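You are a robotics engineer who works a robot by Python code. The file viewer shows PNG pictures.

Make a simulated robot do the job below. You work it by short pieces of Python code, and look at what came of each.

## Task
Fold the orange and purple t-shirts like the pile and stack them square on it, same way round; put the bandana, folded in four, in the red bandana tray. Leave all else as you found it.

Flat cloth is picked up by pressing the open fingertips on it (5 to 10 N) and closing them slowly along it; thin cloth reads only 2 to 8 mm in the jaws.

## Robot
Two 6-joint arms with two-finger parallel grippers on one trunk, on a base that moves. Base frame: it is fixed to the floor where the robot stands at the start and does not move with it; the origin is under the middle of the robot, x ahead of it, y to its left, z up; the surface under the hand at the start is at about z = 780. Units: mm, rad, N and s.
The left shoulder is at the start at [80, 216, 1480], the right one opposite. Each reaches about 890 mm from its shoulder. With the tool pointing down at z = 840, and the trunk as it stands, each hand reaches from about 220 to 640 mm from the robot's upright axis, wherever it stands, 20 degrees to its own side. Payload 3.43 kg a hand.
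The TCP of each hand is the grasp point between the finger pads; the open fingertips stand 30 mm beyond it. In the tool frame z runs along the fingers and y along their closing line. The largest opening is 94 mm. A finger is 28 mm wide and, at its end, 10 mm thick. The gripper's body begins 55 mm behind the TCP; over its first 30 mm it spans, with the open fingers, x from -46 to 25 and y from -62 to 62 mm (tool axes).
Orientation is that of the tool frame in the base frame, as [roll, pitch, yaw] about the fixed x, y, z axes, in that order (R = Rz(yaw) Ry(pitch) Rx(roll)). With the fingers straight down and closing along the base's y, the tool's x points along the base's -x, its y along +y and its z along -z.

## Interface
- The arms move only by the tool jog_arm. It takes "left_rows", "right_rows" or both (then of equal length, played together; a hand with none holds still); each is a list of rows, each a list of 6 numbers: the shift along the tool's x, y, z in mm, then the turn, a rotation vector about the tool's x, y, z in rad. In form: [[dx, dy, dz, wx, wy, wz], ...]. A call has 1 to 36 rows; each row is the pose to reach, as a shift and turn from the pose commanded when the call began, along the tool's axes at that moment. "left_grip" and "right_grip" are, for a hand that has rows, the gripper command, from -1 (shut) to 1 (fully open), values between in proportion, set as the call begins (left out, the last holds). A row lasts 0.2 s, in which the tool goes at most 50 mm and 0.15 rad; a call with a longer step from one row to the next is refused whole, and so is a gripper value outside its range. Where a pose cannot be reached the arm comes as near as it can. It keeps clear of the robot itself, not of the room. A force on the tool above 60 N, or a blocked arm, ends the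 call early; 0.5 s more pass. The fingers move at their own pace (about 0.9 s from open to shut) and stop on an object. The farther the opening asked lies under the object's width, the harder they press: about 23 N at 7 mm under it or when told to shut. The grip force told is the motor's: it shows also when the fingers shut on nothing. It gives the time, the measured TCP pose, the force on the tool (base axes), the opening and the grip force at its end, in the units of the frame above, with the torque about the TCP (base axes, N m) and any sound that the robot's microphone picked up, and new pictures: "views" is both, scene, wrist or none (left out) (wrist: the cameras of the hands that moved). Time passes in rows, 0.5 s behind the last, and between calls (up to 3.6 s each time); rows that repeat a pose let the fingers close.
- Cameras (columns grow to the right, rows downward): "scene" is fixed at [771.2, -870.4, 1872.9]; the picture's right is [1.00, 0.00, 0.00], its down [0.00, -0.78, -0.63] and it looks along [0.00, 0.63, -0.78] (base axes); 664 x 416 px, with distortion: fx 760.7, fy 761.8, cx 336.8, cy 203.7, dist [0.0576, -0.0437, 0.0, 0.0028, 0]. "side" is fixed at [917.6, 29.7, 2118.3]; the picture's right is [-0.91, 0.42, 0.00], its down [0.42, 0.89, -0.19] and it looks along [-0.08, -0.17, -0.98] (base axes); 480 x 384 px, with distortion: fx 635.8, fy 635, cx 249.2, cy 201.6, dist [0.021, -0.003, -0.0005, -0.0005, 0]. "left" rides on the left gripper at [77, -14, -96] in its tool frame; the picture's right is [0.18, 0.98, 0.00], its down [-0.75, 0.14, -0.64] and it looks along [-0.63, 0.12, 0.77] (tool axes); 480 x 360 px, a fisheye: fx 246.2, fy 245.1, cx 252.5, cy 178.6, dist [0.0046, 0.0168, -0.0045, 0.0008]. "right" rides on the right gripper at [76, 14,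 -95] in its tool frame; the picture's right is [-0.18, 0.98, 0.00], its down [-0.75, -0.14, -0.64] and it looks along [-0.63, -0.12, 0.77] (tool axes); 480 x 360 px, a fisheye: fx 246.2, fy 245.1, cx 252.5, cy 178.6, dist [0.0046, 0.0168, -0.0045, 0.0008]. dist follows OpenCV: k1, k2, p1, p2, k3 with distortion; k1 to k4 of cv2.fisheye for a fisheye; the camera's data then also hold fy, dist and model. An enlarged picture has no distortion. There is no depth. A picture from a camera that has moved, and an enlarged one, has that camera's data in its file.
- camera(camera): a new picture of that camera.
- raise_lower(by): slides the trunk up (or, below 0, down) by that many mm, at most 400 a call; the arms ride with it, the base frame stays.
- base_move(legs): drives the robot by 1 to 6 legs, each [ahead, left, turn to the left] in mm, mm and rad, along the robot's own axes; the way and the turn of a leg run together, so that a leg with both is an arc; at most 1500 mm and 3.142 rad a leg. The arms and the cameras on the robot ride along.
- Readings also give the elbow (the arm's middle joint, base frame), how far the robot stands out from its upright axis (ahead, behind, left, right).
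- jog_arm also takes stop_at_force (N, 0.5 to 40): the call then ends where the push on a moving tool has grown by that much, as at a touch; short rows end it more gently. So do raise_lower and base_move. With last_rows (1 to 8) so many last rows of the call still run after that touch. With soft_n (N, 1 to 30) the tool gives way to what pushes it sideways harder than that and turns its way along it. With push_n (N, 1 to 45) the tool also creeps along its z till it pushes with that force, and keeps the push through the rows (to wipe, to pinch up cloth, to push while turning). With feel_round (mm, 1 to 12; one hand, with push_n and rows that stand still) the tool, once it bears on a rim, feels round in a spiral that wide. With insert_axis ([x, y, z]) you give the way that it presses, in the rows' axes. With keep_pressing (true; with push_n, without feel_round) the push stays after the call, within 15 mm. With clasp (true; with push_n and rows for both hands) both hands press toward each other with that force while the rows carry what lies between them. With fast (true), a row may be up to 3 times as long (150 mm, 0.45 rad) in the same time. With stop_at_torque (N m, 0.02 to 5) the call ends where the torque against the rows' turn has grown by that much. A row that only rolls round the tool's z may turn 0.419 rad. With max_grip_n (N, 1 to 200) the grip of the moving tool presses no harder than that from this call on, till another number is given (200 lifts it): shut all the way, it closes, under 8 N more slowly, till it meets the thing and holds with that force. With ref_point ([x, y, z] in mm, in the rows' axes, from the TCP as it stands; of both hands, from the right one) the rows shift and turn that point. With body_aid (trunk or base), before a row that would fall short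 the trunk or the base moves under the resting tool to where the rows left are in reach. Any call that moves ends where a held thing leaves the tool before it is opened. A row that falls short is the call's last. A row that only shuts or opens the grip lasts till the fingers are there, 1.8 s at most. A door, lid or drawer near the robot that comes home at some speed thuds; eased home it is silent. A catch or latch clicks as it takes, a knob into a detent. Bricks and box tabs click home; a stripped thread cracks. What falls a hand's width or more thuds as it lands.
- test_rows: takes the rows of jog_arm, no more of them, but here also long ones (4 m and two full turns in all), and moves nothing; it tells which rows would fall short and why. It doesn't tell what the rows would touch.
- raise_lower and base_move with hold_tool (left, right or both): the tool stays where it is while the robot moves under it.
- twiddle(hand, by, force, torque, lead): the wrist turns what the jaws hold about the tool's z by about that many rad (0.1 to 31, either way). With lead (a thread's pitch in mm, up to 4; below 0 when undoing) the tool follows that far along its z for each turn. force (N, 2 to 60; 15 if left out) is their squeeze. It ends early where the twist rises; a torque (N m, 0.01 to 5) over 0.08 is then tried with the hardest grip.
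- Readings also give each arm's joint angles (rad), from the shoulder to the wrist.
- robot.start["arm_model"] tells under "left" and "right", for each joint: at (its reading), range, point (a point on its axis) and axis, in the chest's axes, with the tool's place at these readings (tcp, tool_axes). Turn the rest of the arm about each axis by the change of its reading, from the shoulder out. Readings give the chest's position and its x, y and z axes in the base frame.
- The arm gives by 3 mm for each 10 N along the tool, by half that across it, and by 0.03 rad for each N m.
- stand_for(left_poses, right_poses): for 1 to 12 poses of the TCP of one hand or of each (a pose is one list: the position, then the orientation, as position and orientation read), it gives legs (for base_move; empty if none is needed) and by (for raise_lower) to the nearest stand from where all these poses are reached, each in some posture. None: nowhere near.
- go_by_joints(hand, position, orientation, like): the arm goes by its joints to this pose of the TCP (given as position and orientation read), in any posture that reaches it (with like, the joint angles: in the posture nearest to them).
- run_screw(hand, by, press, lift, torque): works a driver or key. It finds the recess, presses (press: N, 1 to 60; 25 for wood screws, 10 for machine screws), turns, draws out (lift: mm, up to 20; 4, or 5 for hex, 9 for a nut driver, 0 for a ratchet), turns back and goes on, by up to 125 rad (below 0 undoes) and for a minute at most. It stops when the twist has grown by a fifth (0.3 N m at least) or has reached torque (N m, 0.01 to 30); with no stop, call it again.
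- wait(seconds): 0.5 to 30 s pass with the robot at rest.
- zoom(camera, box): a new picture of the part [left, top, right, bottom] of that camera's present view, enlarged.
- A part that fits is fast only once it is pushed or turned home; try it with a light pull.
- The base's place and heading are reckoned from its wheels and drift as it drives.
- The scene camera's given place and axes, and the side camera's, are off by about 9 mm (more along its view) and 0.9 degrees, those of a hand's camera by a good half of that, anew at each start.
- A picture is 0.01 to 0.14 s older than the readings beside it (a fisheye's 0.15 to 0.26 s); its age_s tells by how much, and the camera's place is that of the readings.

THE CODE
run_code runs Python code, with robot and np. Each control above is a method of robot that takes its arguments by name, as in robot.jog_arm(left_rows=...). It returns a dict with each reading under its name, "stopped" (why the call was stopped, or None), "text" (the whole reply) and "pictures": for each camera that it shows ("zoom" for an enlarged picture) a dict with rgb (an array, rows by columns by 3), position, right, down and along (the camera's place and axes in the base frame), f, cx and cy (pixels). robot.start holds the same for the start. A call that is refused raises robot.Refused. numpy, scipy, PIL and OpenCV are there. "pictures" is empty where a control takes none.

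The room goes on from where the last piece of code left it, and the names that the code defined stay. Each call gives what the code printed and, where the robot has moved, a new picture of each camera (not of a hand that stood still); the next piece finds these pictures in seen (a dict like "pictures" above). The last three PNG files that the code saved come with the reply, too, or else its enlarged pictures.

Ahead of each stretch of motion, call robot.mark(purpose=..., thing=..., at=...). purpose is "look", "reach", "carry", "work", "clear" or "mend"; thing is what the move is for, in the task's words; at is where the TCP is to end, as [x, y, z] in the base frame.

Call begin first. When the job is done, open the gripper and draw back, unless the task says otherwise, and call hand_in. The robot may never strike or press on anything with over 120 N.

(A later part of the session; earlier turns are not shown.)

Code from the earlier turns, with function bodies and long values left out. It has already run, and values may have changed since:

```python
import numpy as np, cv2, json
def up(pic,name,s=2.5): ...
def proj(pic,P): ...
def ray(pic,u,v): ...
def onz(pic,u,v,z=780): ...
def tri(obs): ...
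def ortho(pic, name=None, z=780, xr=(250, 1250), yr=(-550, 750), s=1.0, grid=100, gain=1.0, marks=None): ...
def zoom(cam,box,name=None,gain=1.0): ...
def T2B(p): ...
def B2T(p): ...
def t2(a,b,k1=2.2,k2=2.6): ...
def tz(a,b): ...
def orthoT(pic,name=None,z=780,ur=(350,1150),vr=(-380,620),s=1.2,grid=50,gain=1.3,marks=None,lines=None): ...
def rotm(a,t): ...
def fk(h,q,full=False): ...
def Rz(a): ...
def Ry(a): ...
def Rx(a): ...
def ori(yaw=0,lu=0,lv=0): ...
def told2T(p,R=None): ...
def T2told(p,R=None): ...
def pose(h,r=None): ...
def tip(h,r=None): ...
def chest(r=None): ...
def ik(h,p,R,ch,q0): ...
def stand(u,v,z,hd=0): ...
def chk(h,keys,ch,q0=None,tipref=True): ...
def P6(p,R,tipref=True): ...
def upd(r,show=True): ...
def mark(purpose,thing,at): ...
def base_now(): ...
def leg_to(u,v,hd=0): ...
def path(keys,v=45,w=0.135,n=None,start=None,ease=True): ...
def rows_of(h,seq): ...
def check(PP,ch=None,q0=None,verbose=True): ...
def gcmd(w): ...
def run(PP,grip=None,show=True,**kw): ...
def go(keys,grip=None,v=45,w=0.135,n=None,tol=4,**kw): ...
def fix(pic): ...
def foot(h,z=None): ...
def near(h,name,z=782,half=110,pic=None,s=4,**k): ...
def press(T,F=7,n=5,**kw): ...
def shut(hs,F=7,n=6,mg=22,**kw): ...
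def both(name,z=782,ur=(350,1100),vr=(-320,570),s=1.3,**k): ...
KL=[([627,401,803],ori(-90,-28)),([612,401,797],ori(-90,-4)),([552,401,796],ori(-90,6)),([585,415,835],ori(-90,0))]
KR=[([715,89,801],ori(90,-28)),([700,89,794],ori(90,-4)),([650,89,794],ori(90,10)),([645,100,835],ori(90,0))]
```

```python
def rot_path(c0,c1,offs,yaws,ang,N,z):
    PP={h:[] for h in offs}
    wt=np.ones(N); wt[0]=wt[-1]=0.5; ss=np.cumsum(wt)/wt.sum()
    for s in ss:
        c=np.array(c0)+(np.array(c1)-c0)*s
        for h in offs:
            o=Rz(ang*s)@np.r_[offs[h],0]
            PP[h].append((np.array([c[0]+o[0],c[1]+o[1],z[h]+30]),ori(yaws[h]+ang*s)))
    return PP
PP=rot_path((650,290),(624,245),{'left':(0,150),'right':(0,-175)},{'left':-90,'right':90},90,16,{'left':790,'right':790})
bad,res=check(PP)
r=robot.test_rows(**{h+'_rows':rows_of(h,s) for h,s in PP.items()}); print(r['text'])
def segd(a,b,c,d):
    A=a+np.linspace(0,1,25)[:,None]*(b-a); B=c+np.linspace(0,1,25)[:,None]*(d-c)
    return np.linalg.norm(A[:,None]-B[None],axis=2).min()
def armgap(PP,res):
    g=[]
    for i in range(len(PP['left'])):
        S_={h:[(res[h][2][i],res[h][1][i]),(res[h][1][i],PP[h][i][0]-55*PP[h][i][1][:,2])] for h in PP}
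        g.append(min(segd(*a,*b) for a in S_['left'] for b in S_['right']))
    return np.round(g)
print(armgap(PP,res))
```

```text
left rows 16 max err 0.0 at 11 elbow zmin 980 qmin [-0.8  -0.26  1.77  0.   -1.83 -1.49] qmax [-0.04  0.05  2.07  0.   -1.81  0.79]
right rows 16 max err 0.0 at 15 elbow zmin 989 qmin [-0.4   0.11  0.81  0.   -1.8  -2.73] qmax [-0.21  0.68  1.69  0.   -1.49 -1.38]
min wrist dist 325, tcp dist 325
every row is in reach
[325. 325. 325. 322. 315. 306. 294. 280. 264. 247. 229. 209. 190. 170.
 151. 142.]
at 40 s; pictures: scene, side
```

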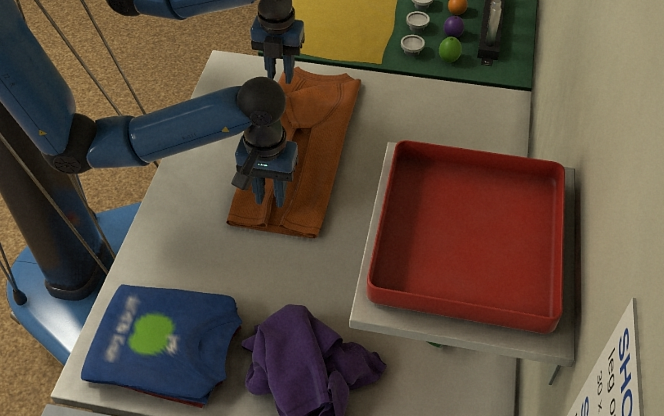

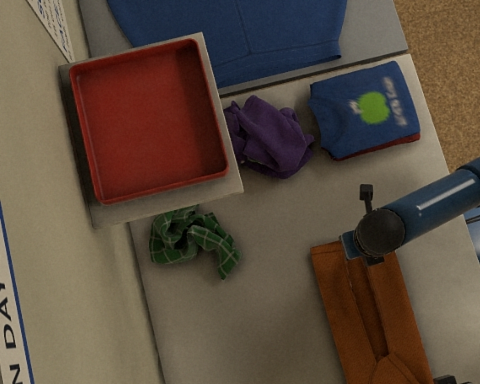

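```python
mark('reach','orange t-shirt',[650,440,818])
r=go({'left':[([635,436,820],ori(-90)),([650,440,797],ori(-90))],'right':[([649,112,818],ori(90)),([650,115,795],ori(90))]},grip={'left':80,'right':80},v=22,show=False)
r=press({'left':[650,440,791],'right':[650,115,788]},F=5,n=4)
zz={h:tip(h)[2] for h in('left','right')}
mark('work','orange t-shirt',[474,245,818])
PP=rot_path((650,290),(624,245),{'left':(0,150),'right':(0,-175)},{'left':-90,'right':90},90,16,zz)
r=run({h:s[:6] for h,s in PP.items()},push_n=5)
zs=zoom('scene',[170,50,430,290],'a.png',1.4)
```

```text
left rows 5 max err 0.0 at 1 elbow zmin 981 qmin [-0.1  -0.04  1.76 -0.   -1.97 -1.55] qmax [-0.03  0.07  2.01  0.   -1.83 -1.49]
right rows 5 max err 0.0 at 0 elbow zmin 987 qmin [-0.24  0.09  1.73 -0.   -1.95 -1.34] qmax [-0.21  0.1   1.85  0.   -1.82 -1.32]
min wrist dist 321, tcp dist 322
t=42.9 stop=None
 left tip [650.1 440.5 790.3] z-axis [ 0.01 -0.   -1.  ] y-axis [ 1.   -0.    0.01] F [-0.1  0.6  2.6] w 79.9 gf 0.1
 right tip [650.1 115.2 786.8] z-axis [ 0. -0. -1.] y-axis [-1.   -0.01 -0.  ] F [1.  0.1 1. ] w 79.9 gf 0.1
t=44.6 stop=None
 left tip [558.  397.9 787.6] z-axis [ 0.    0.01 -1.  ] y-axis [0.83 0.55 0.01] F [0.3 0.7 2.1] w 79.9 gf 0.9
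 right tip [736.  126.9 785. ] z-axis [-0. -0. -1.] y-axis [-0.84 -0.55  0.  ] F [-0.3 -2.   4.4] w 79.9 gf 0.0
at 45 s; pictures: scene, right, left, side, a.png
```

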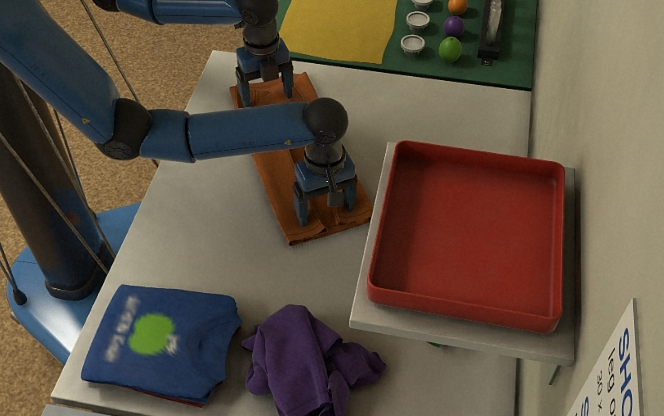

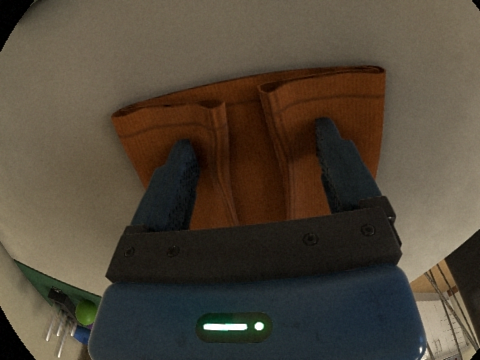

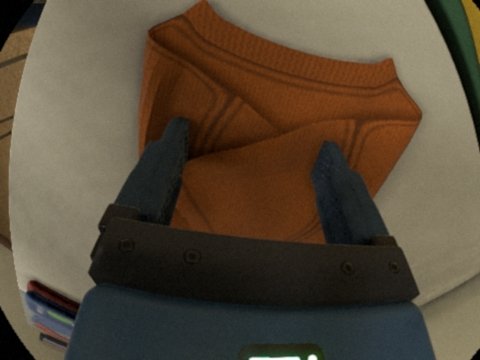

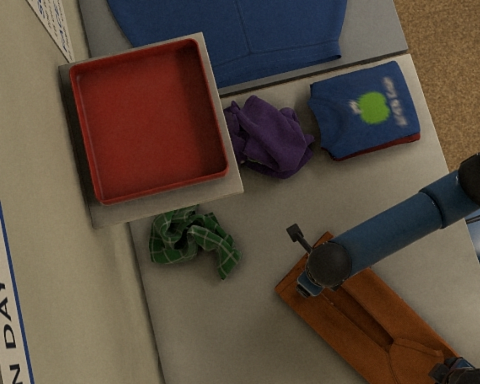

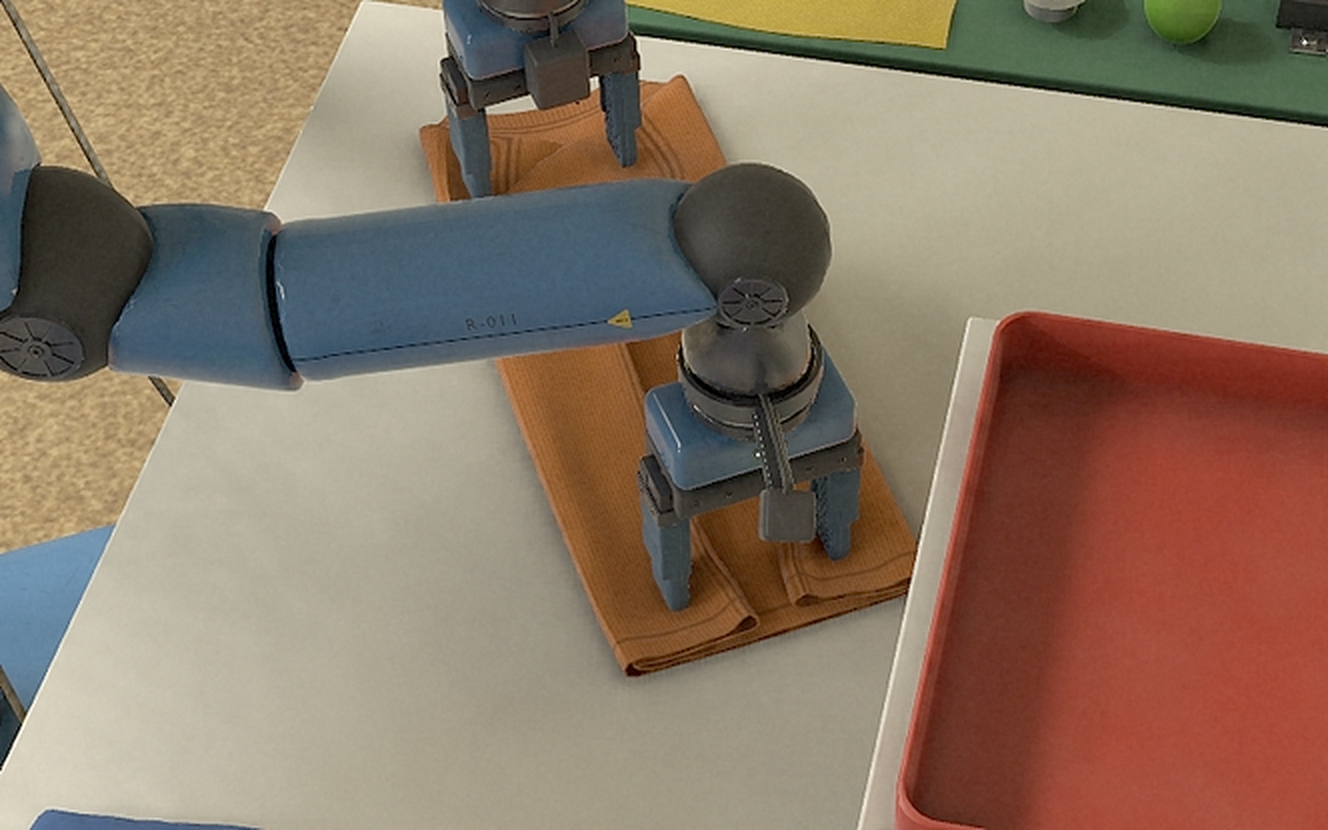

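```python
zz={h:tip(h)[2] for h in('left','right')}
PP=rot_path((650,290),(624,245),{'left':(0,150),'right':(0,-175)},{'left':-90,'right':90},90,16,zz)
r=run({h:s[6:] for h,s in PP.items()},push_n=5)
for c in('scene','side','left','right'): seen[c]=robot.camera(camera=c)['pictures'][c]
both('c.png',ur=(350,900),vr=(0,560),s=2.1); near('left','a.png',z=785,half=140,s=3)
```

```text
t=47.0 stop=None
 left tip [474.3 245.4 785.7] z-axis [ 0. -0. -1.] y-axis [-0.  1. -0.] F [2.9 0.3 4.9] w 79.9 gf 0.3
 right tip [799.3 244.2 784.8] z-axis [ 0. -0. -1.] y-axis [-0. -1.  0.] F [-0.2 -0.6  4.8] w 79.9 gf 0.0
at 47 s; pictures: scene, right, left, side, c.png, a.png
```

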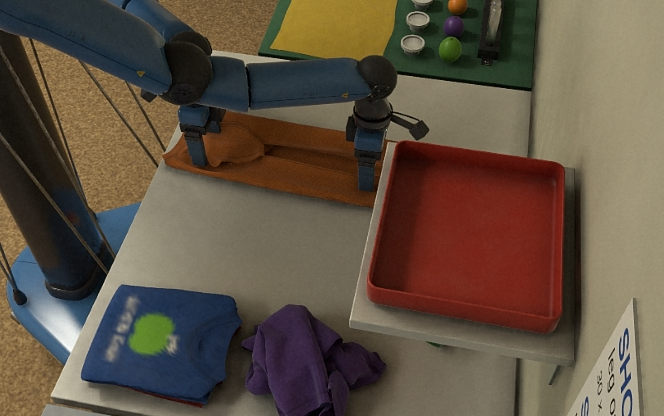

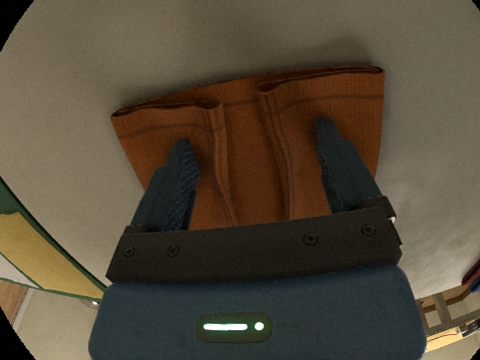

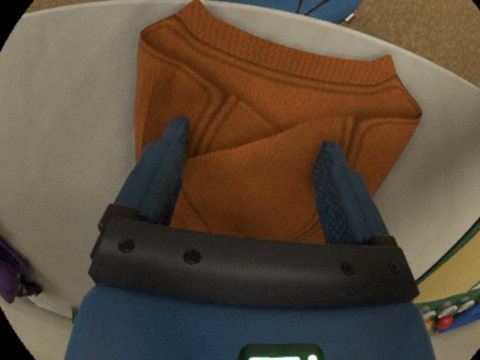

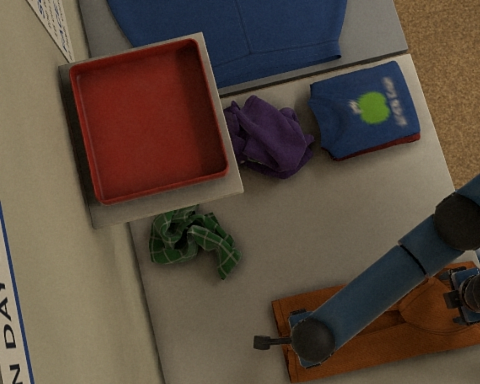

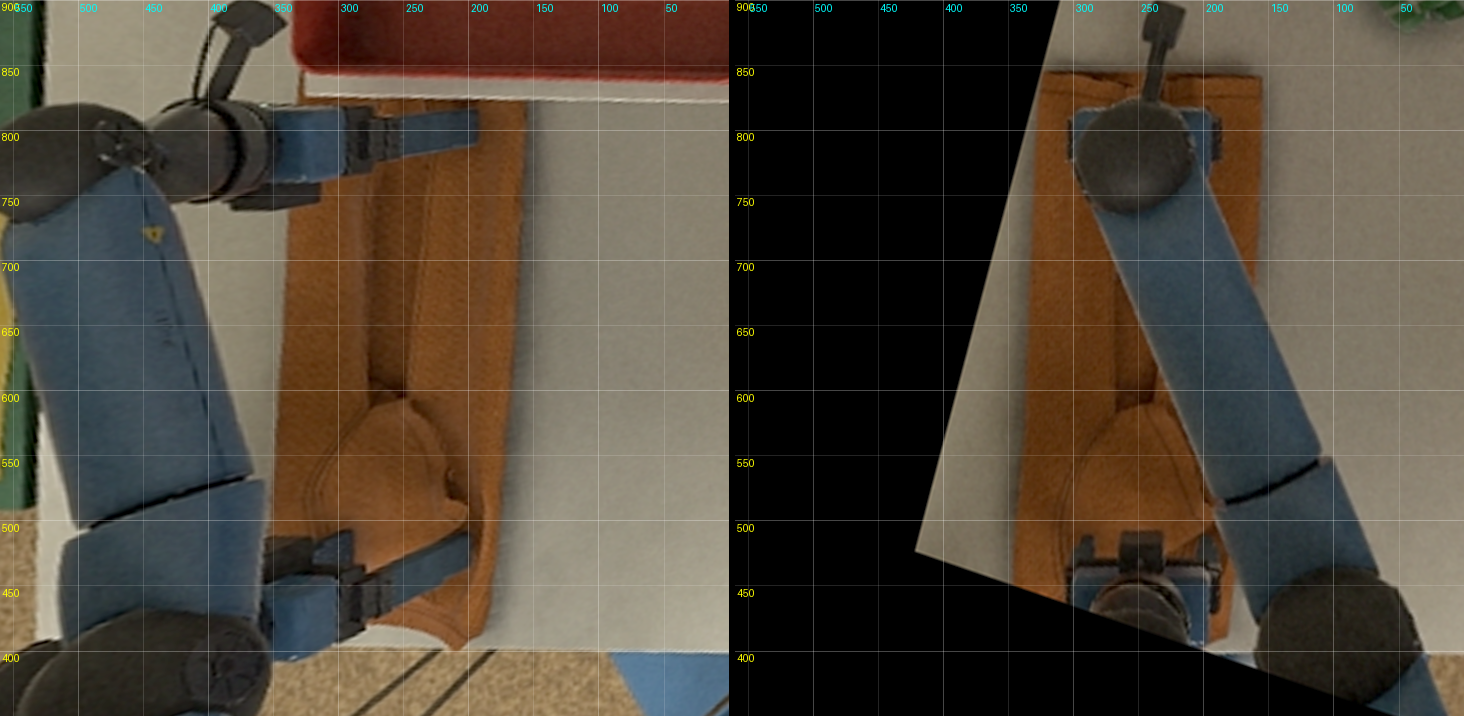

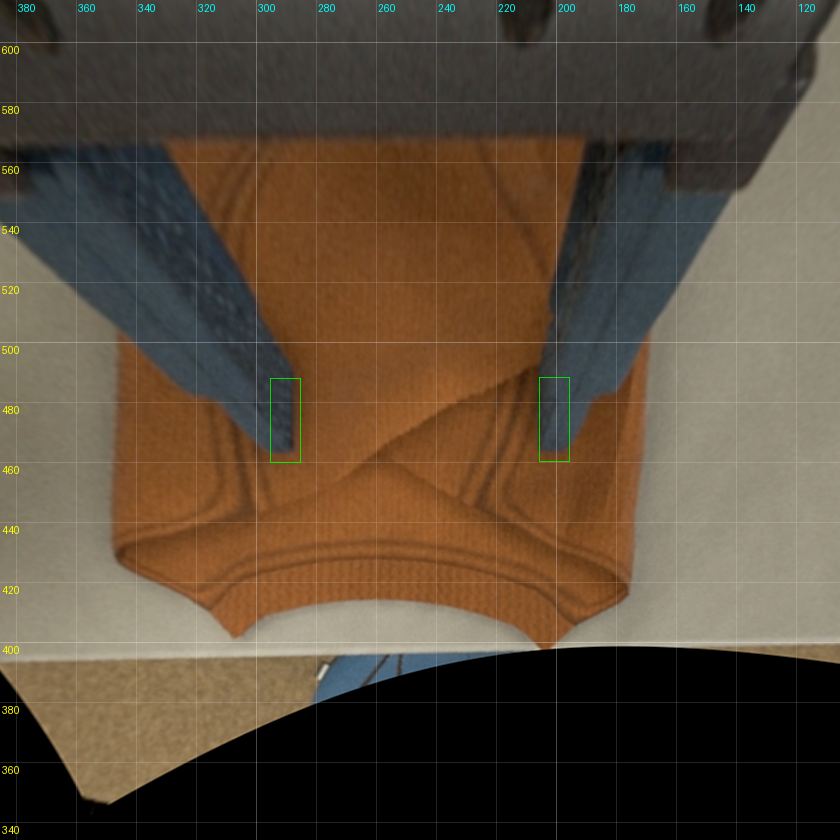

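```python
mark('reach','orange t-shirt',[452,330,824])
r=upd(robot.raise_lower(by=60),False)
KL=[([458,310,835],ori(-50,0,4)),([452,326,797],ori(-93,0,6))]
KR=[([600,180,850],ori(125,0,-4)),([446,198,797],ori(87,0,-6))]
KL=[([462,300,843],ori(-50,0,4)),([454,324,825],ori(-90,0,6)),([452,326,797],ori(-93,0,6))]
KR=[([640,190,850],ori(135,0,-3)),([470,192,830],ori(90,0,-6)),([446,198,797],ori(87,0,-6))]
PP=path({'left':KL,'right':KR},v=[45,45,25]); bad,res=check(PP); print(armgap(PP,res))
t=robot.test_rows(**{h+'_rows':rows_of(h,s) for h,s in PP.items()})['text']; print(t)
if bad<2 and t.startswith('every'):
    r=run(PP,grip={'left':44,'right':44})
    for c in('left','right'): seen[c]=robot.camera(camera=c)['pictures'][c]
    near('left','a.png',z=785); near('right','b.png',z=785)
```

```text
left rows 17 max err 0.0 at 10 elbow zmin 1042 qmin [-0.78 -0.41  2.    0.01 -1.8  -1.13] qmax [-0.51 -0.2   2.12  0.09 -1.55  0.7 ]
right rows 17 max err 0.0 at 3 elbow zmin 1040 qmin [-0.73 -0.35  0.88  0.   -1.79 -2.68] qmax [-0.37  0.63  2.04  0.08 -1.51 -0.78]
min wrist dist 177, tcp dist 134
[146. 154. 164. 175. 184. 192. 196. 198. 197. 183. 169. 160. 154. 151.
 150. 148. 146.]
every row is in reach
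t=52.2 stop=None
 left tip [451.9 325.9 797.5] z-axis [-0.   -0.1  -0.99] y-axis [ 1.   -0.05  0.  ] F [-0.  -1.1  0.7] w 43.9 gf 0.0
 right tip [446.  197.3 797.1] z-axis [-0.    0.11 -0.99] y-axis [-1.    0.05  0.01] F [ 0.3 -1.4  1.2] w 43.9 gf 0.0
at 52 s; pictures: scene, right, left, side, a.png, b.png
```

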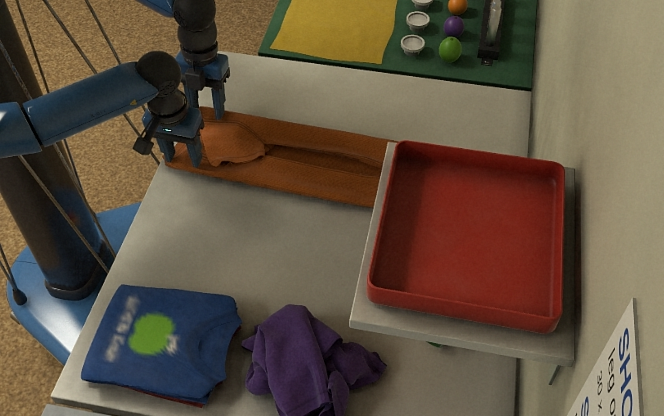

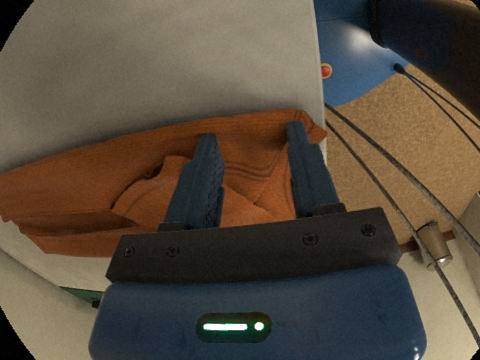

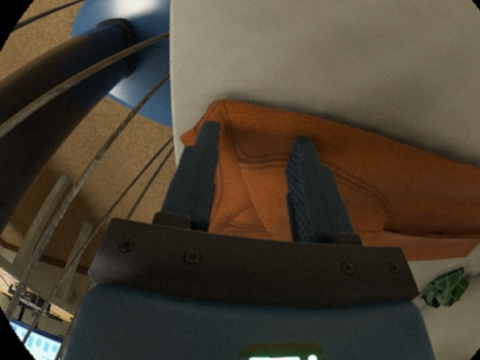

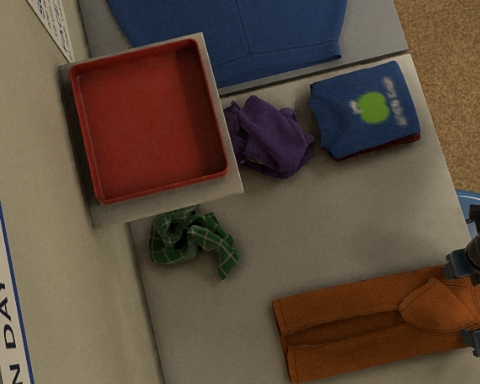

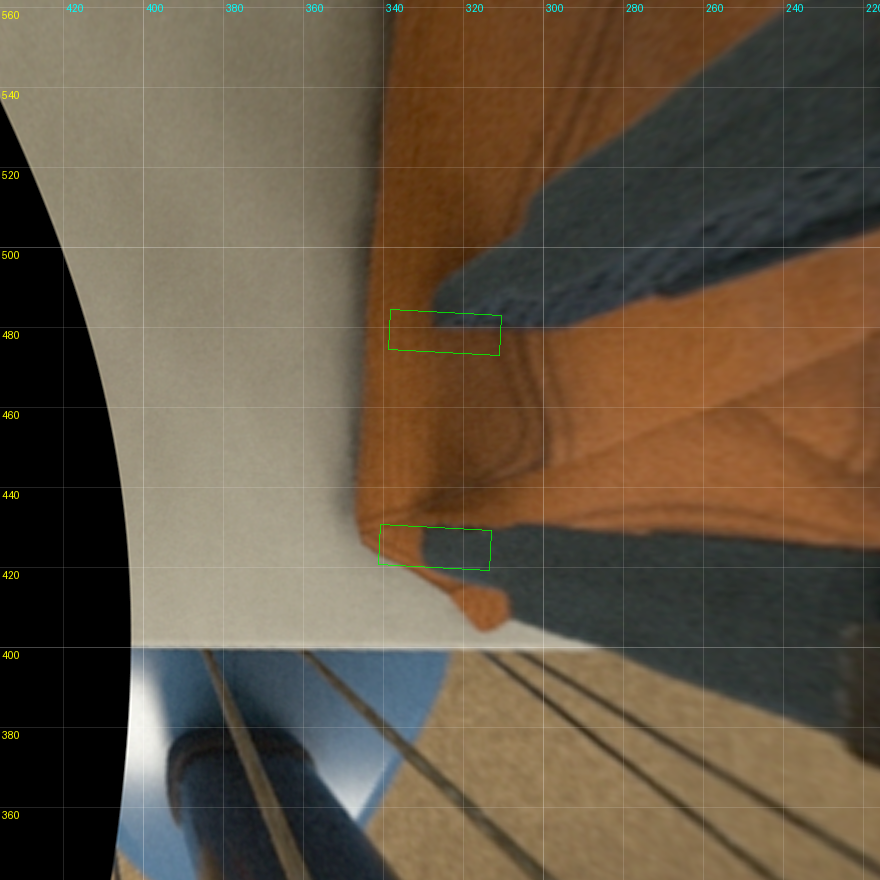

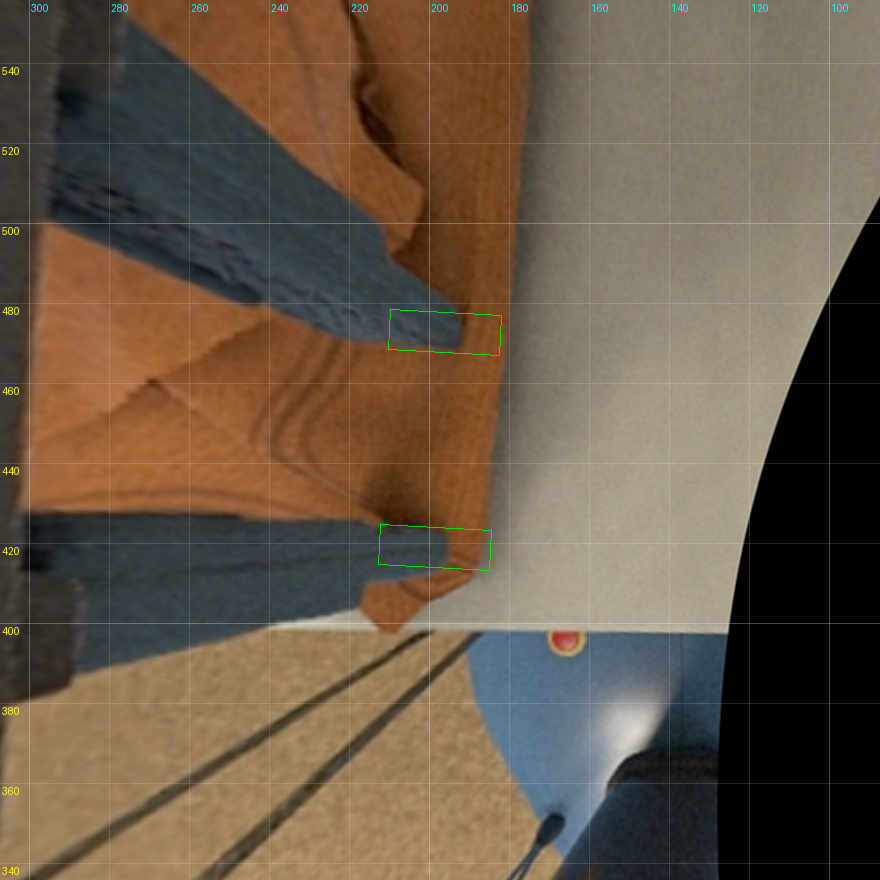

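```python
mark('reach','orange t-shirt',[455,327,815])
r=press({'left':[455,324,787],'right':[448,200,787]},n=5)
r=shut(['left','right'],n=5)
if min(r['left_gripper_width'],r['right_gripper_width'])>3:
    mark('work','orange t-shirt',[470,327,945])
    r=go({'left':[([448,324,830],ori(-93,-6,6)),([480,322,925],ori(-93,-16,6))],'right':[([441,200,830],ori(87,-6,-6)),([473,198,925],ori(87,-16,-6))]},v=24)
for c in('scene','side'): seen[c]=robot.camera(camera=c)['pictures'][c]
both('c.png',ur=(350,900),vr=(0,560),s=2.1); zs=zoom('scene',[130,20,410,250],'a.png',1.4)
```

```text
t=53.5 stop=None
 left tip [454.8 323.7 785.2] z-axis [ 0.   -0.1  -0.99] y-axis [ 1.   -0.05  0.01] F [-0.2 -1.1  6.6] w 43.6 gf 0.1
 right tip [447.3 200.  785.9] z-axis [-0.    0.1  -0.99] y-axis [-1.    0.05  0.01] F [ 0.5 -0.   6. ] w 43.9 gf 0.0
t=59.5 stop=None
 left tip [456.2 323.4 785.3] z-axis [ 0.   -0.11 -0.99] y-axis [ 1.   -0.05  0.01] F [ 1.6 -2.3  7.2] w 5.8 gf 3.8
 right tip [448.1 200.6 786.2] z-axis [ 0.    0.11 -0.99] y-axis [-1.    0.05  0.  ] F [ 1.  -0.8  6.8] w 6.1 gf 14.2
left rows 8 max err 0.0 at 7 elbow zmin 1059 qmin [-0.64 -0.51  2.02 -0.07 -1.67 -1.11] qmax [-0.53 -0.42  2.42  0.08 -1.52 -1.01]
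right rows 8 max err 0.0 at 7 elbow zmin 1052 qmin [-0.88 -0.42  1.97 -0.14 -1.73 -0.76] qmax [-0.75 -0.35  2.37  0.06 -1.52 -0.64]
min wrist dist 173, tcp dist 130
t=61.7 stop=None
 left tip [478.9 322.2 922.3] z-axis [ 0.27 -0.1  -0.96] y-axis [ 0.96 -0.04  0.28] F [ 0.6 -1.   0.5] w 3.2 gf 23.3
 right tip [473.2 198.1 922.3] z-axis [ 0.27  0.1  -0.96] y-axis [-0.96  0.06 -0.27] F [0.7 0.7 1.3] w 5.4 gf 23.4
at 64 s; pictures: scene, right, left, side, c.png, a.png
```

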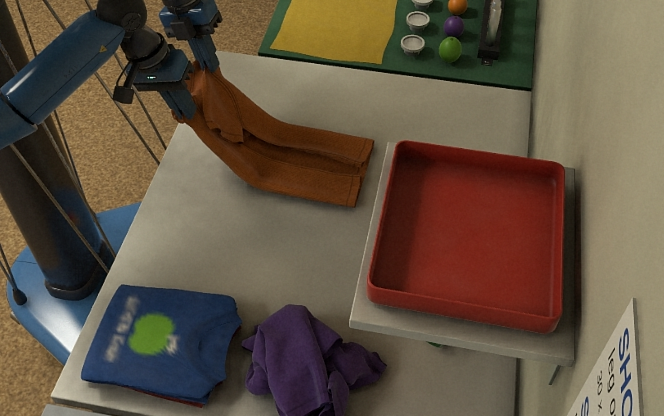

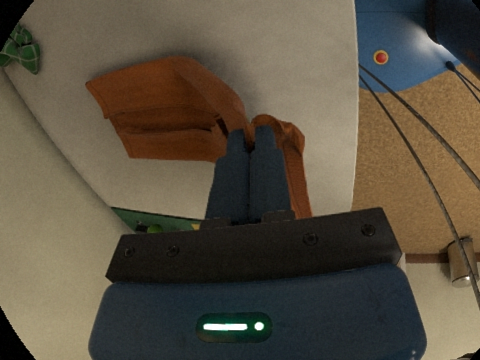

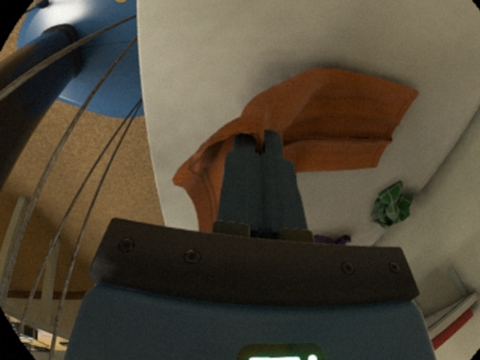

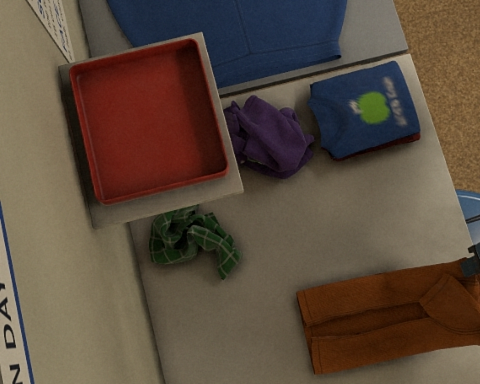

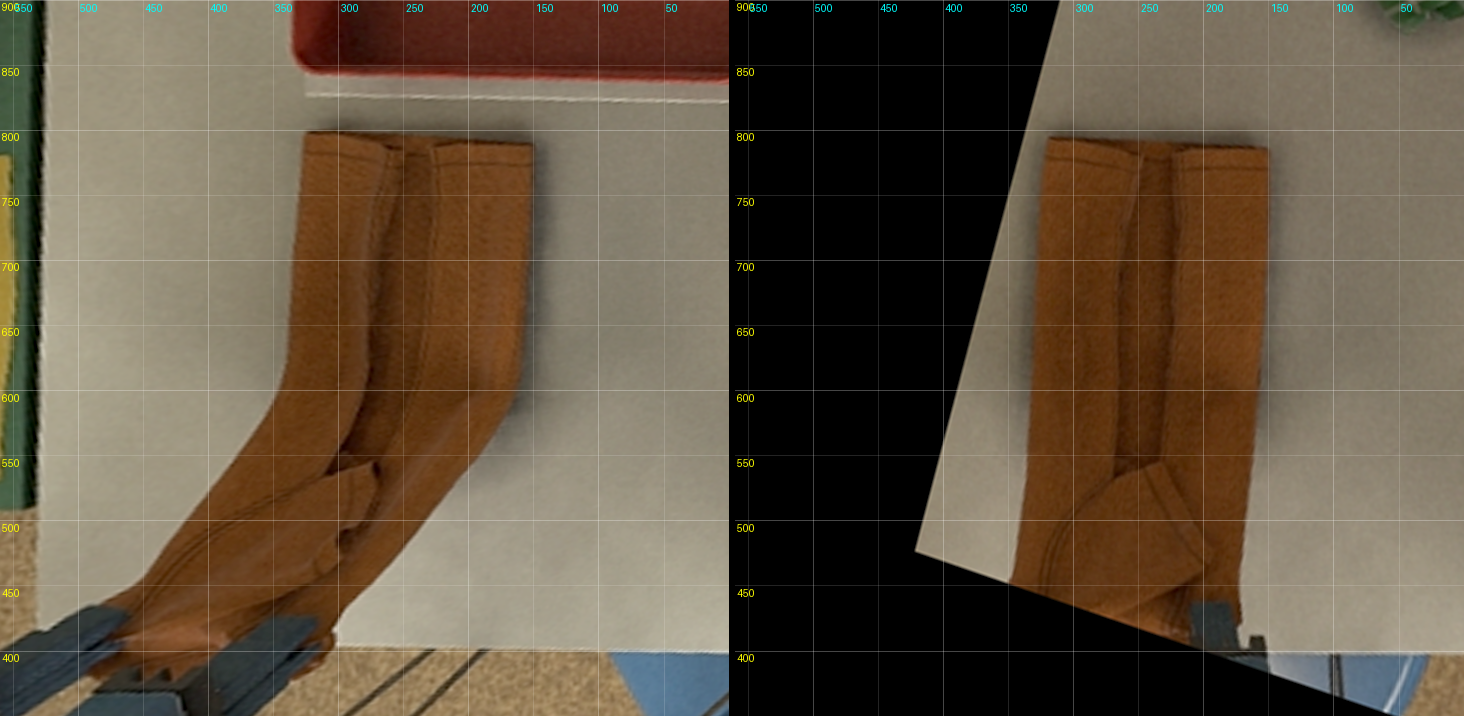

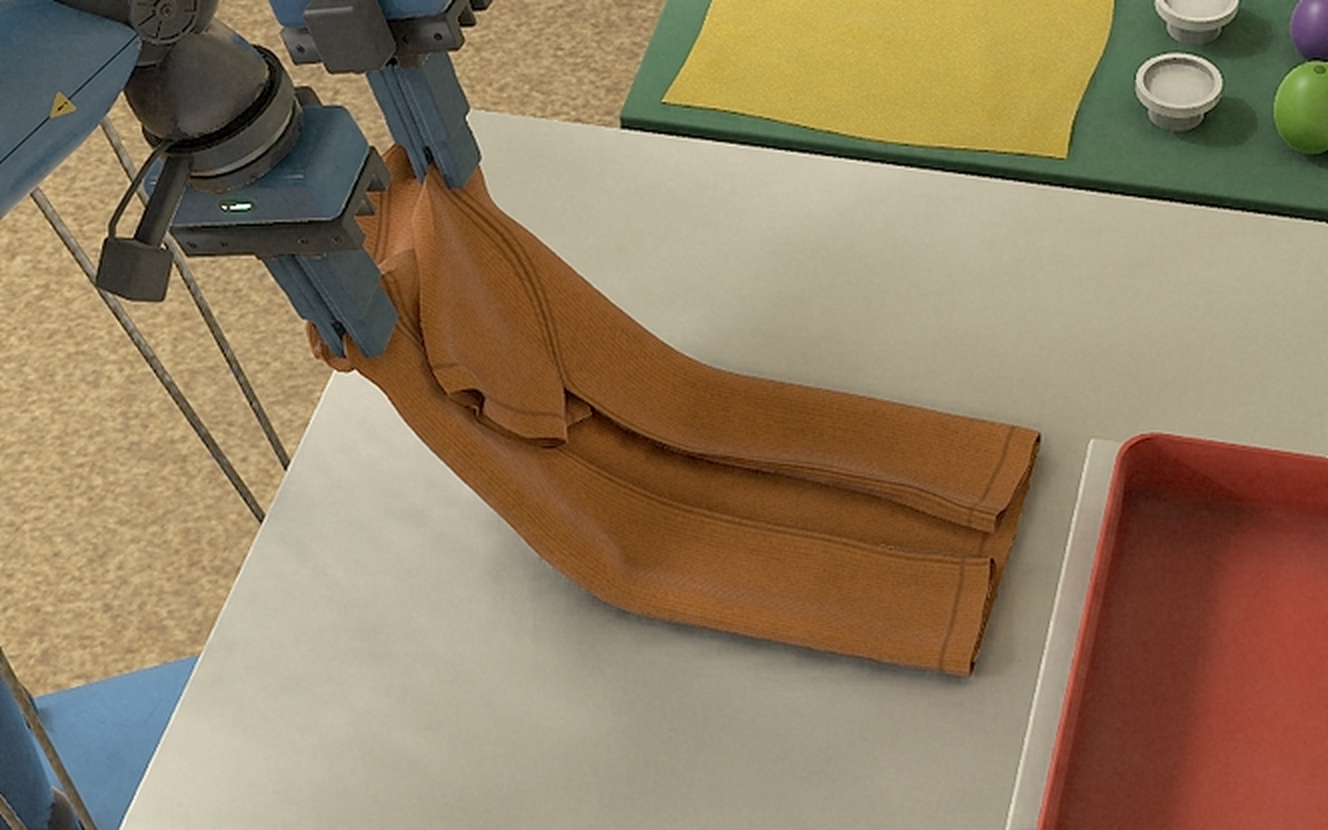

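```python
_=zoom('left',[150,60,330,220],'a.png',1.5); _=zoom('right',[170,60,340,220],'b.png',1.5); _=zoom('scene',[160,50,260,150],'c.png',1.5)
```

```text
at 64 s; pictures: a.png, b.png, c.png
```

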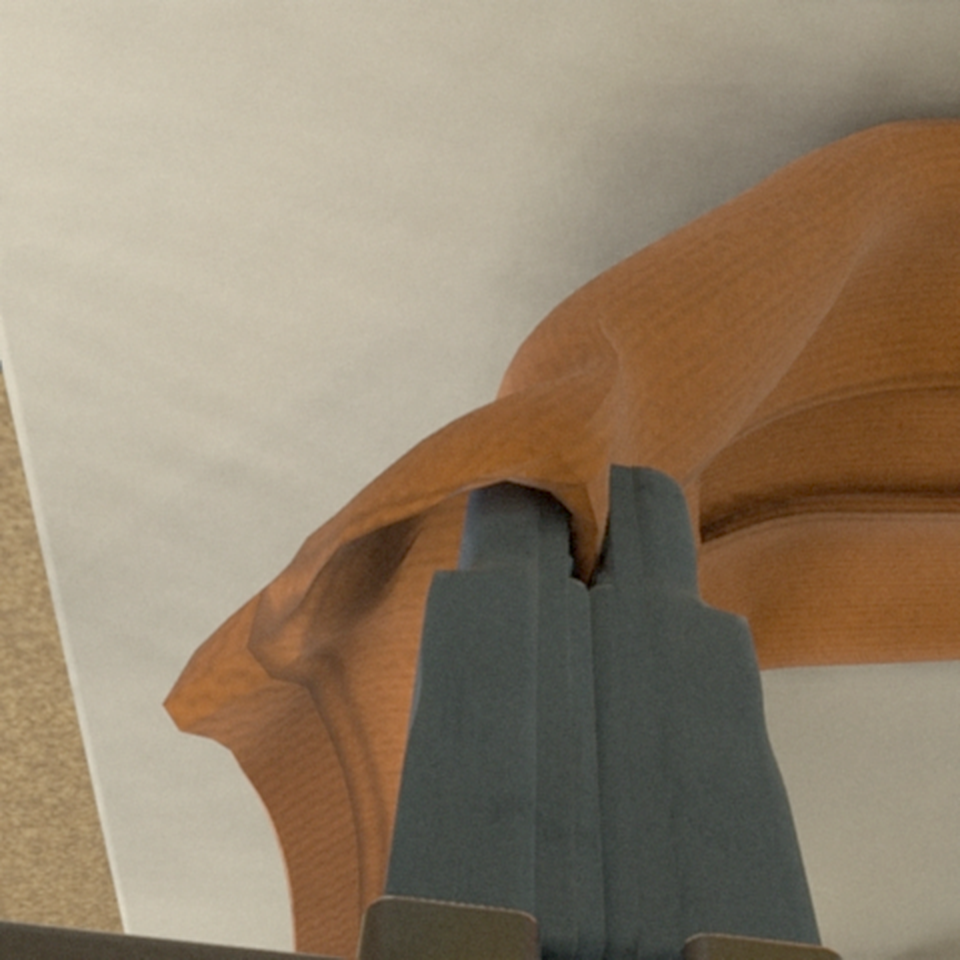

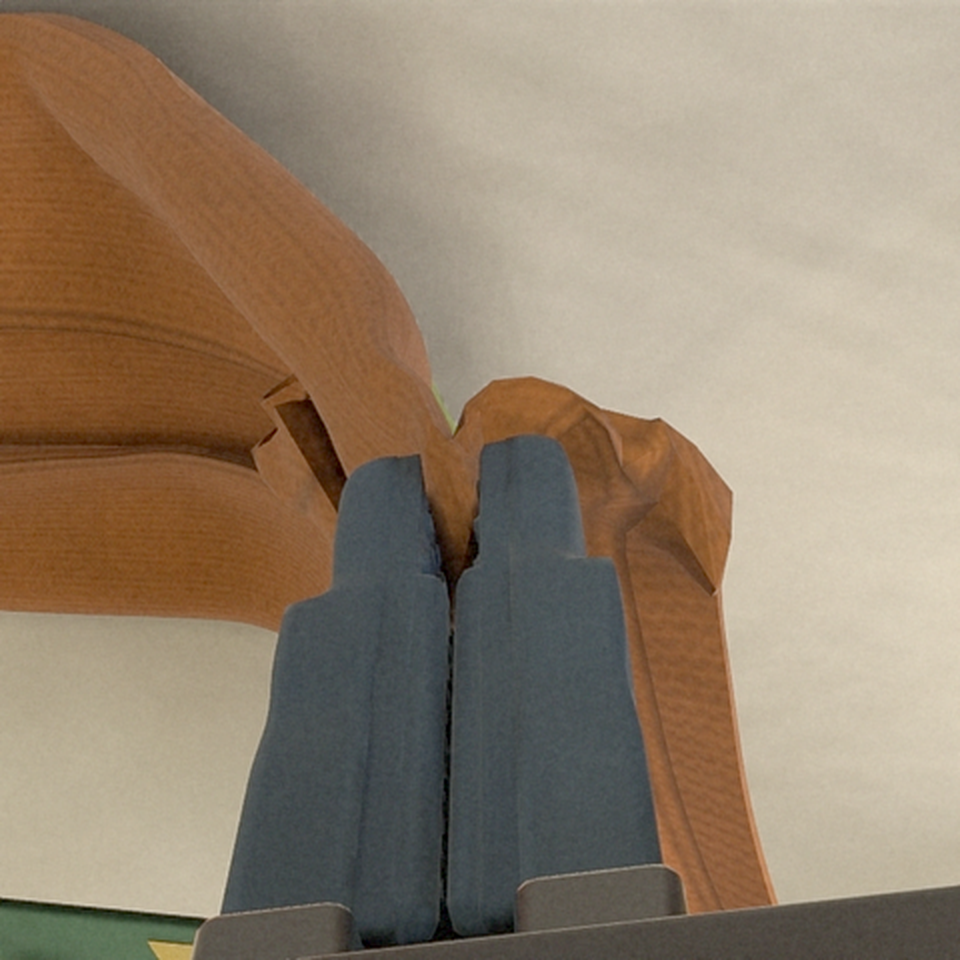

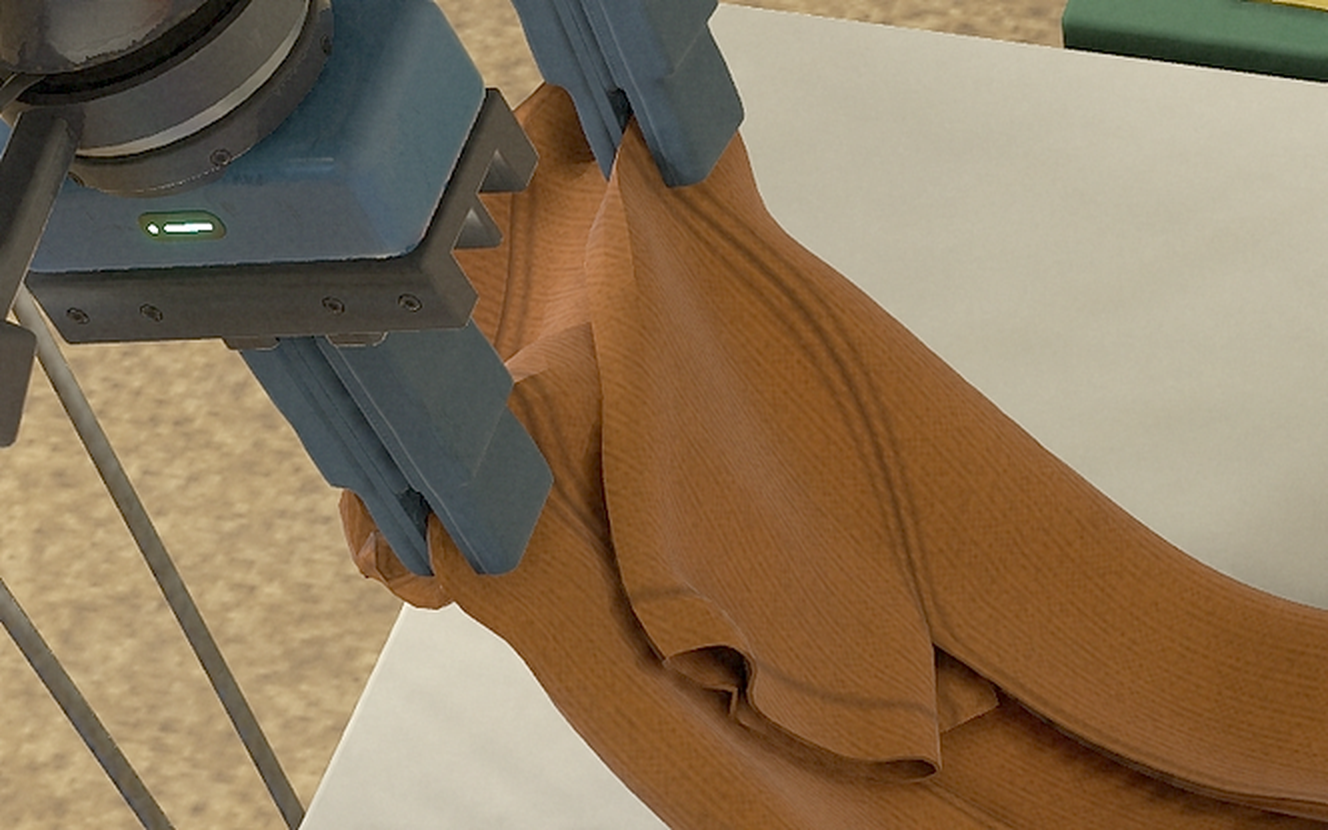

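```python
mark('work','orange t-shirt',[741,303,832])
KL=[([585,312,935],ori(-93,-10,6)),([680,303,880],ori(-93,4,6)),([735,300,804],ori(-93,14,6))]
KR=[([579,188,935],ori(87,-10,-6)),([674,180,880],ori(87,4,-6)),([729,177,804],ori(87,14,-6))]
r=go({'left':KL,'right':KR},v=24)
for c in('scene','side'): seen[c]=robot.camera(camera=c)['pictures'][c]
_=zoom('left',[130,40,370,220],'a.png',1.5); _=zoom('right',[130,40,370,220],'b.png',1.5); zs=zoom('scene',[230,90,400,230],'c.png',1.4)
```

```text
left rows 15 max err 0.0 at 2 elbow zmin 1040 qmin [-0.59 -0.43  0.81 -0.06 -1.92 -1.4 ] qmax [-0.25  0.58  2.41  0.16 -1.61 -1.06]
right rows 15 max err 0.0 at 9 elbow zmin 1040 qmin [-0.8  -0.35  0.88 -0.12 -1.92 -1.27] qmax [-0.25  0.55  2.35  0.16 -1.63 -0.75]
min wrist dist 172, tcp dist 129
t=67.6 stop=None
 left tip [735.6 300.3 803.4] z-axis [-0.24 -0.11 -0.97] y-axis [ 0.97 -0.06 -0.23] F [-0.2  0.6  2.2] w 3.2 gf 23.5
 right tip [729.  175.5 804.1] z-axis [-0.24  0.1  -0.97] y-axis [-0.97  0.04  0.25] F [1.4 0.5 0.9] w 5.4 gf 22.9
at 68 s; pictures: scene, right, left, side, a.png, b.png, c.png
```

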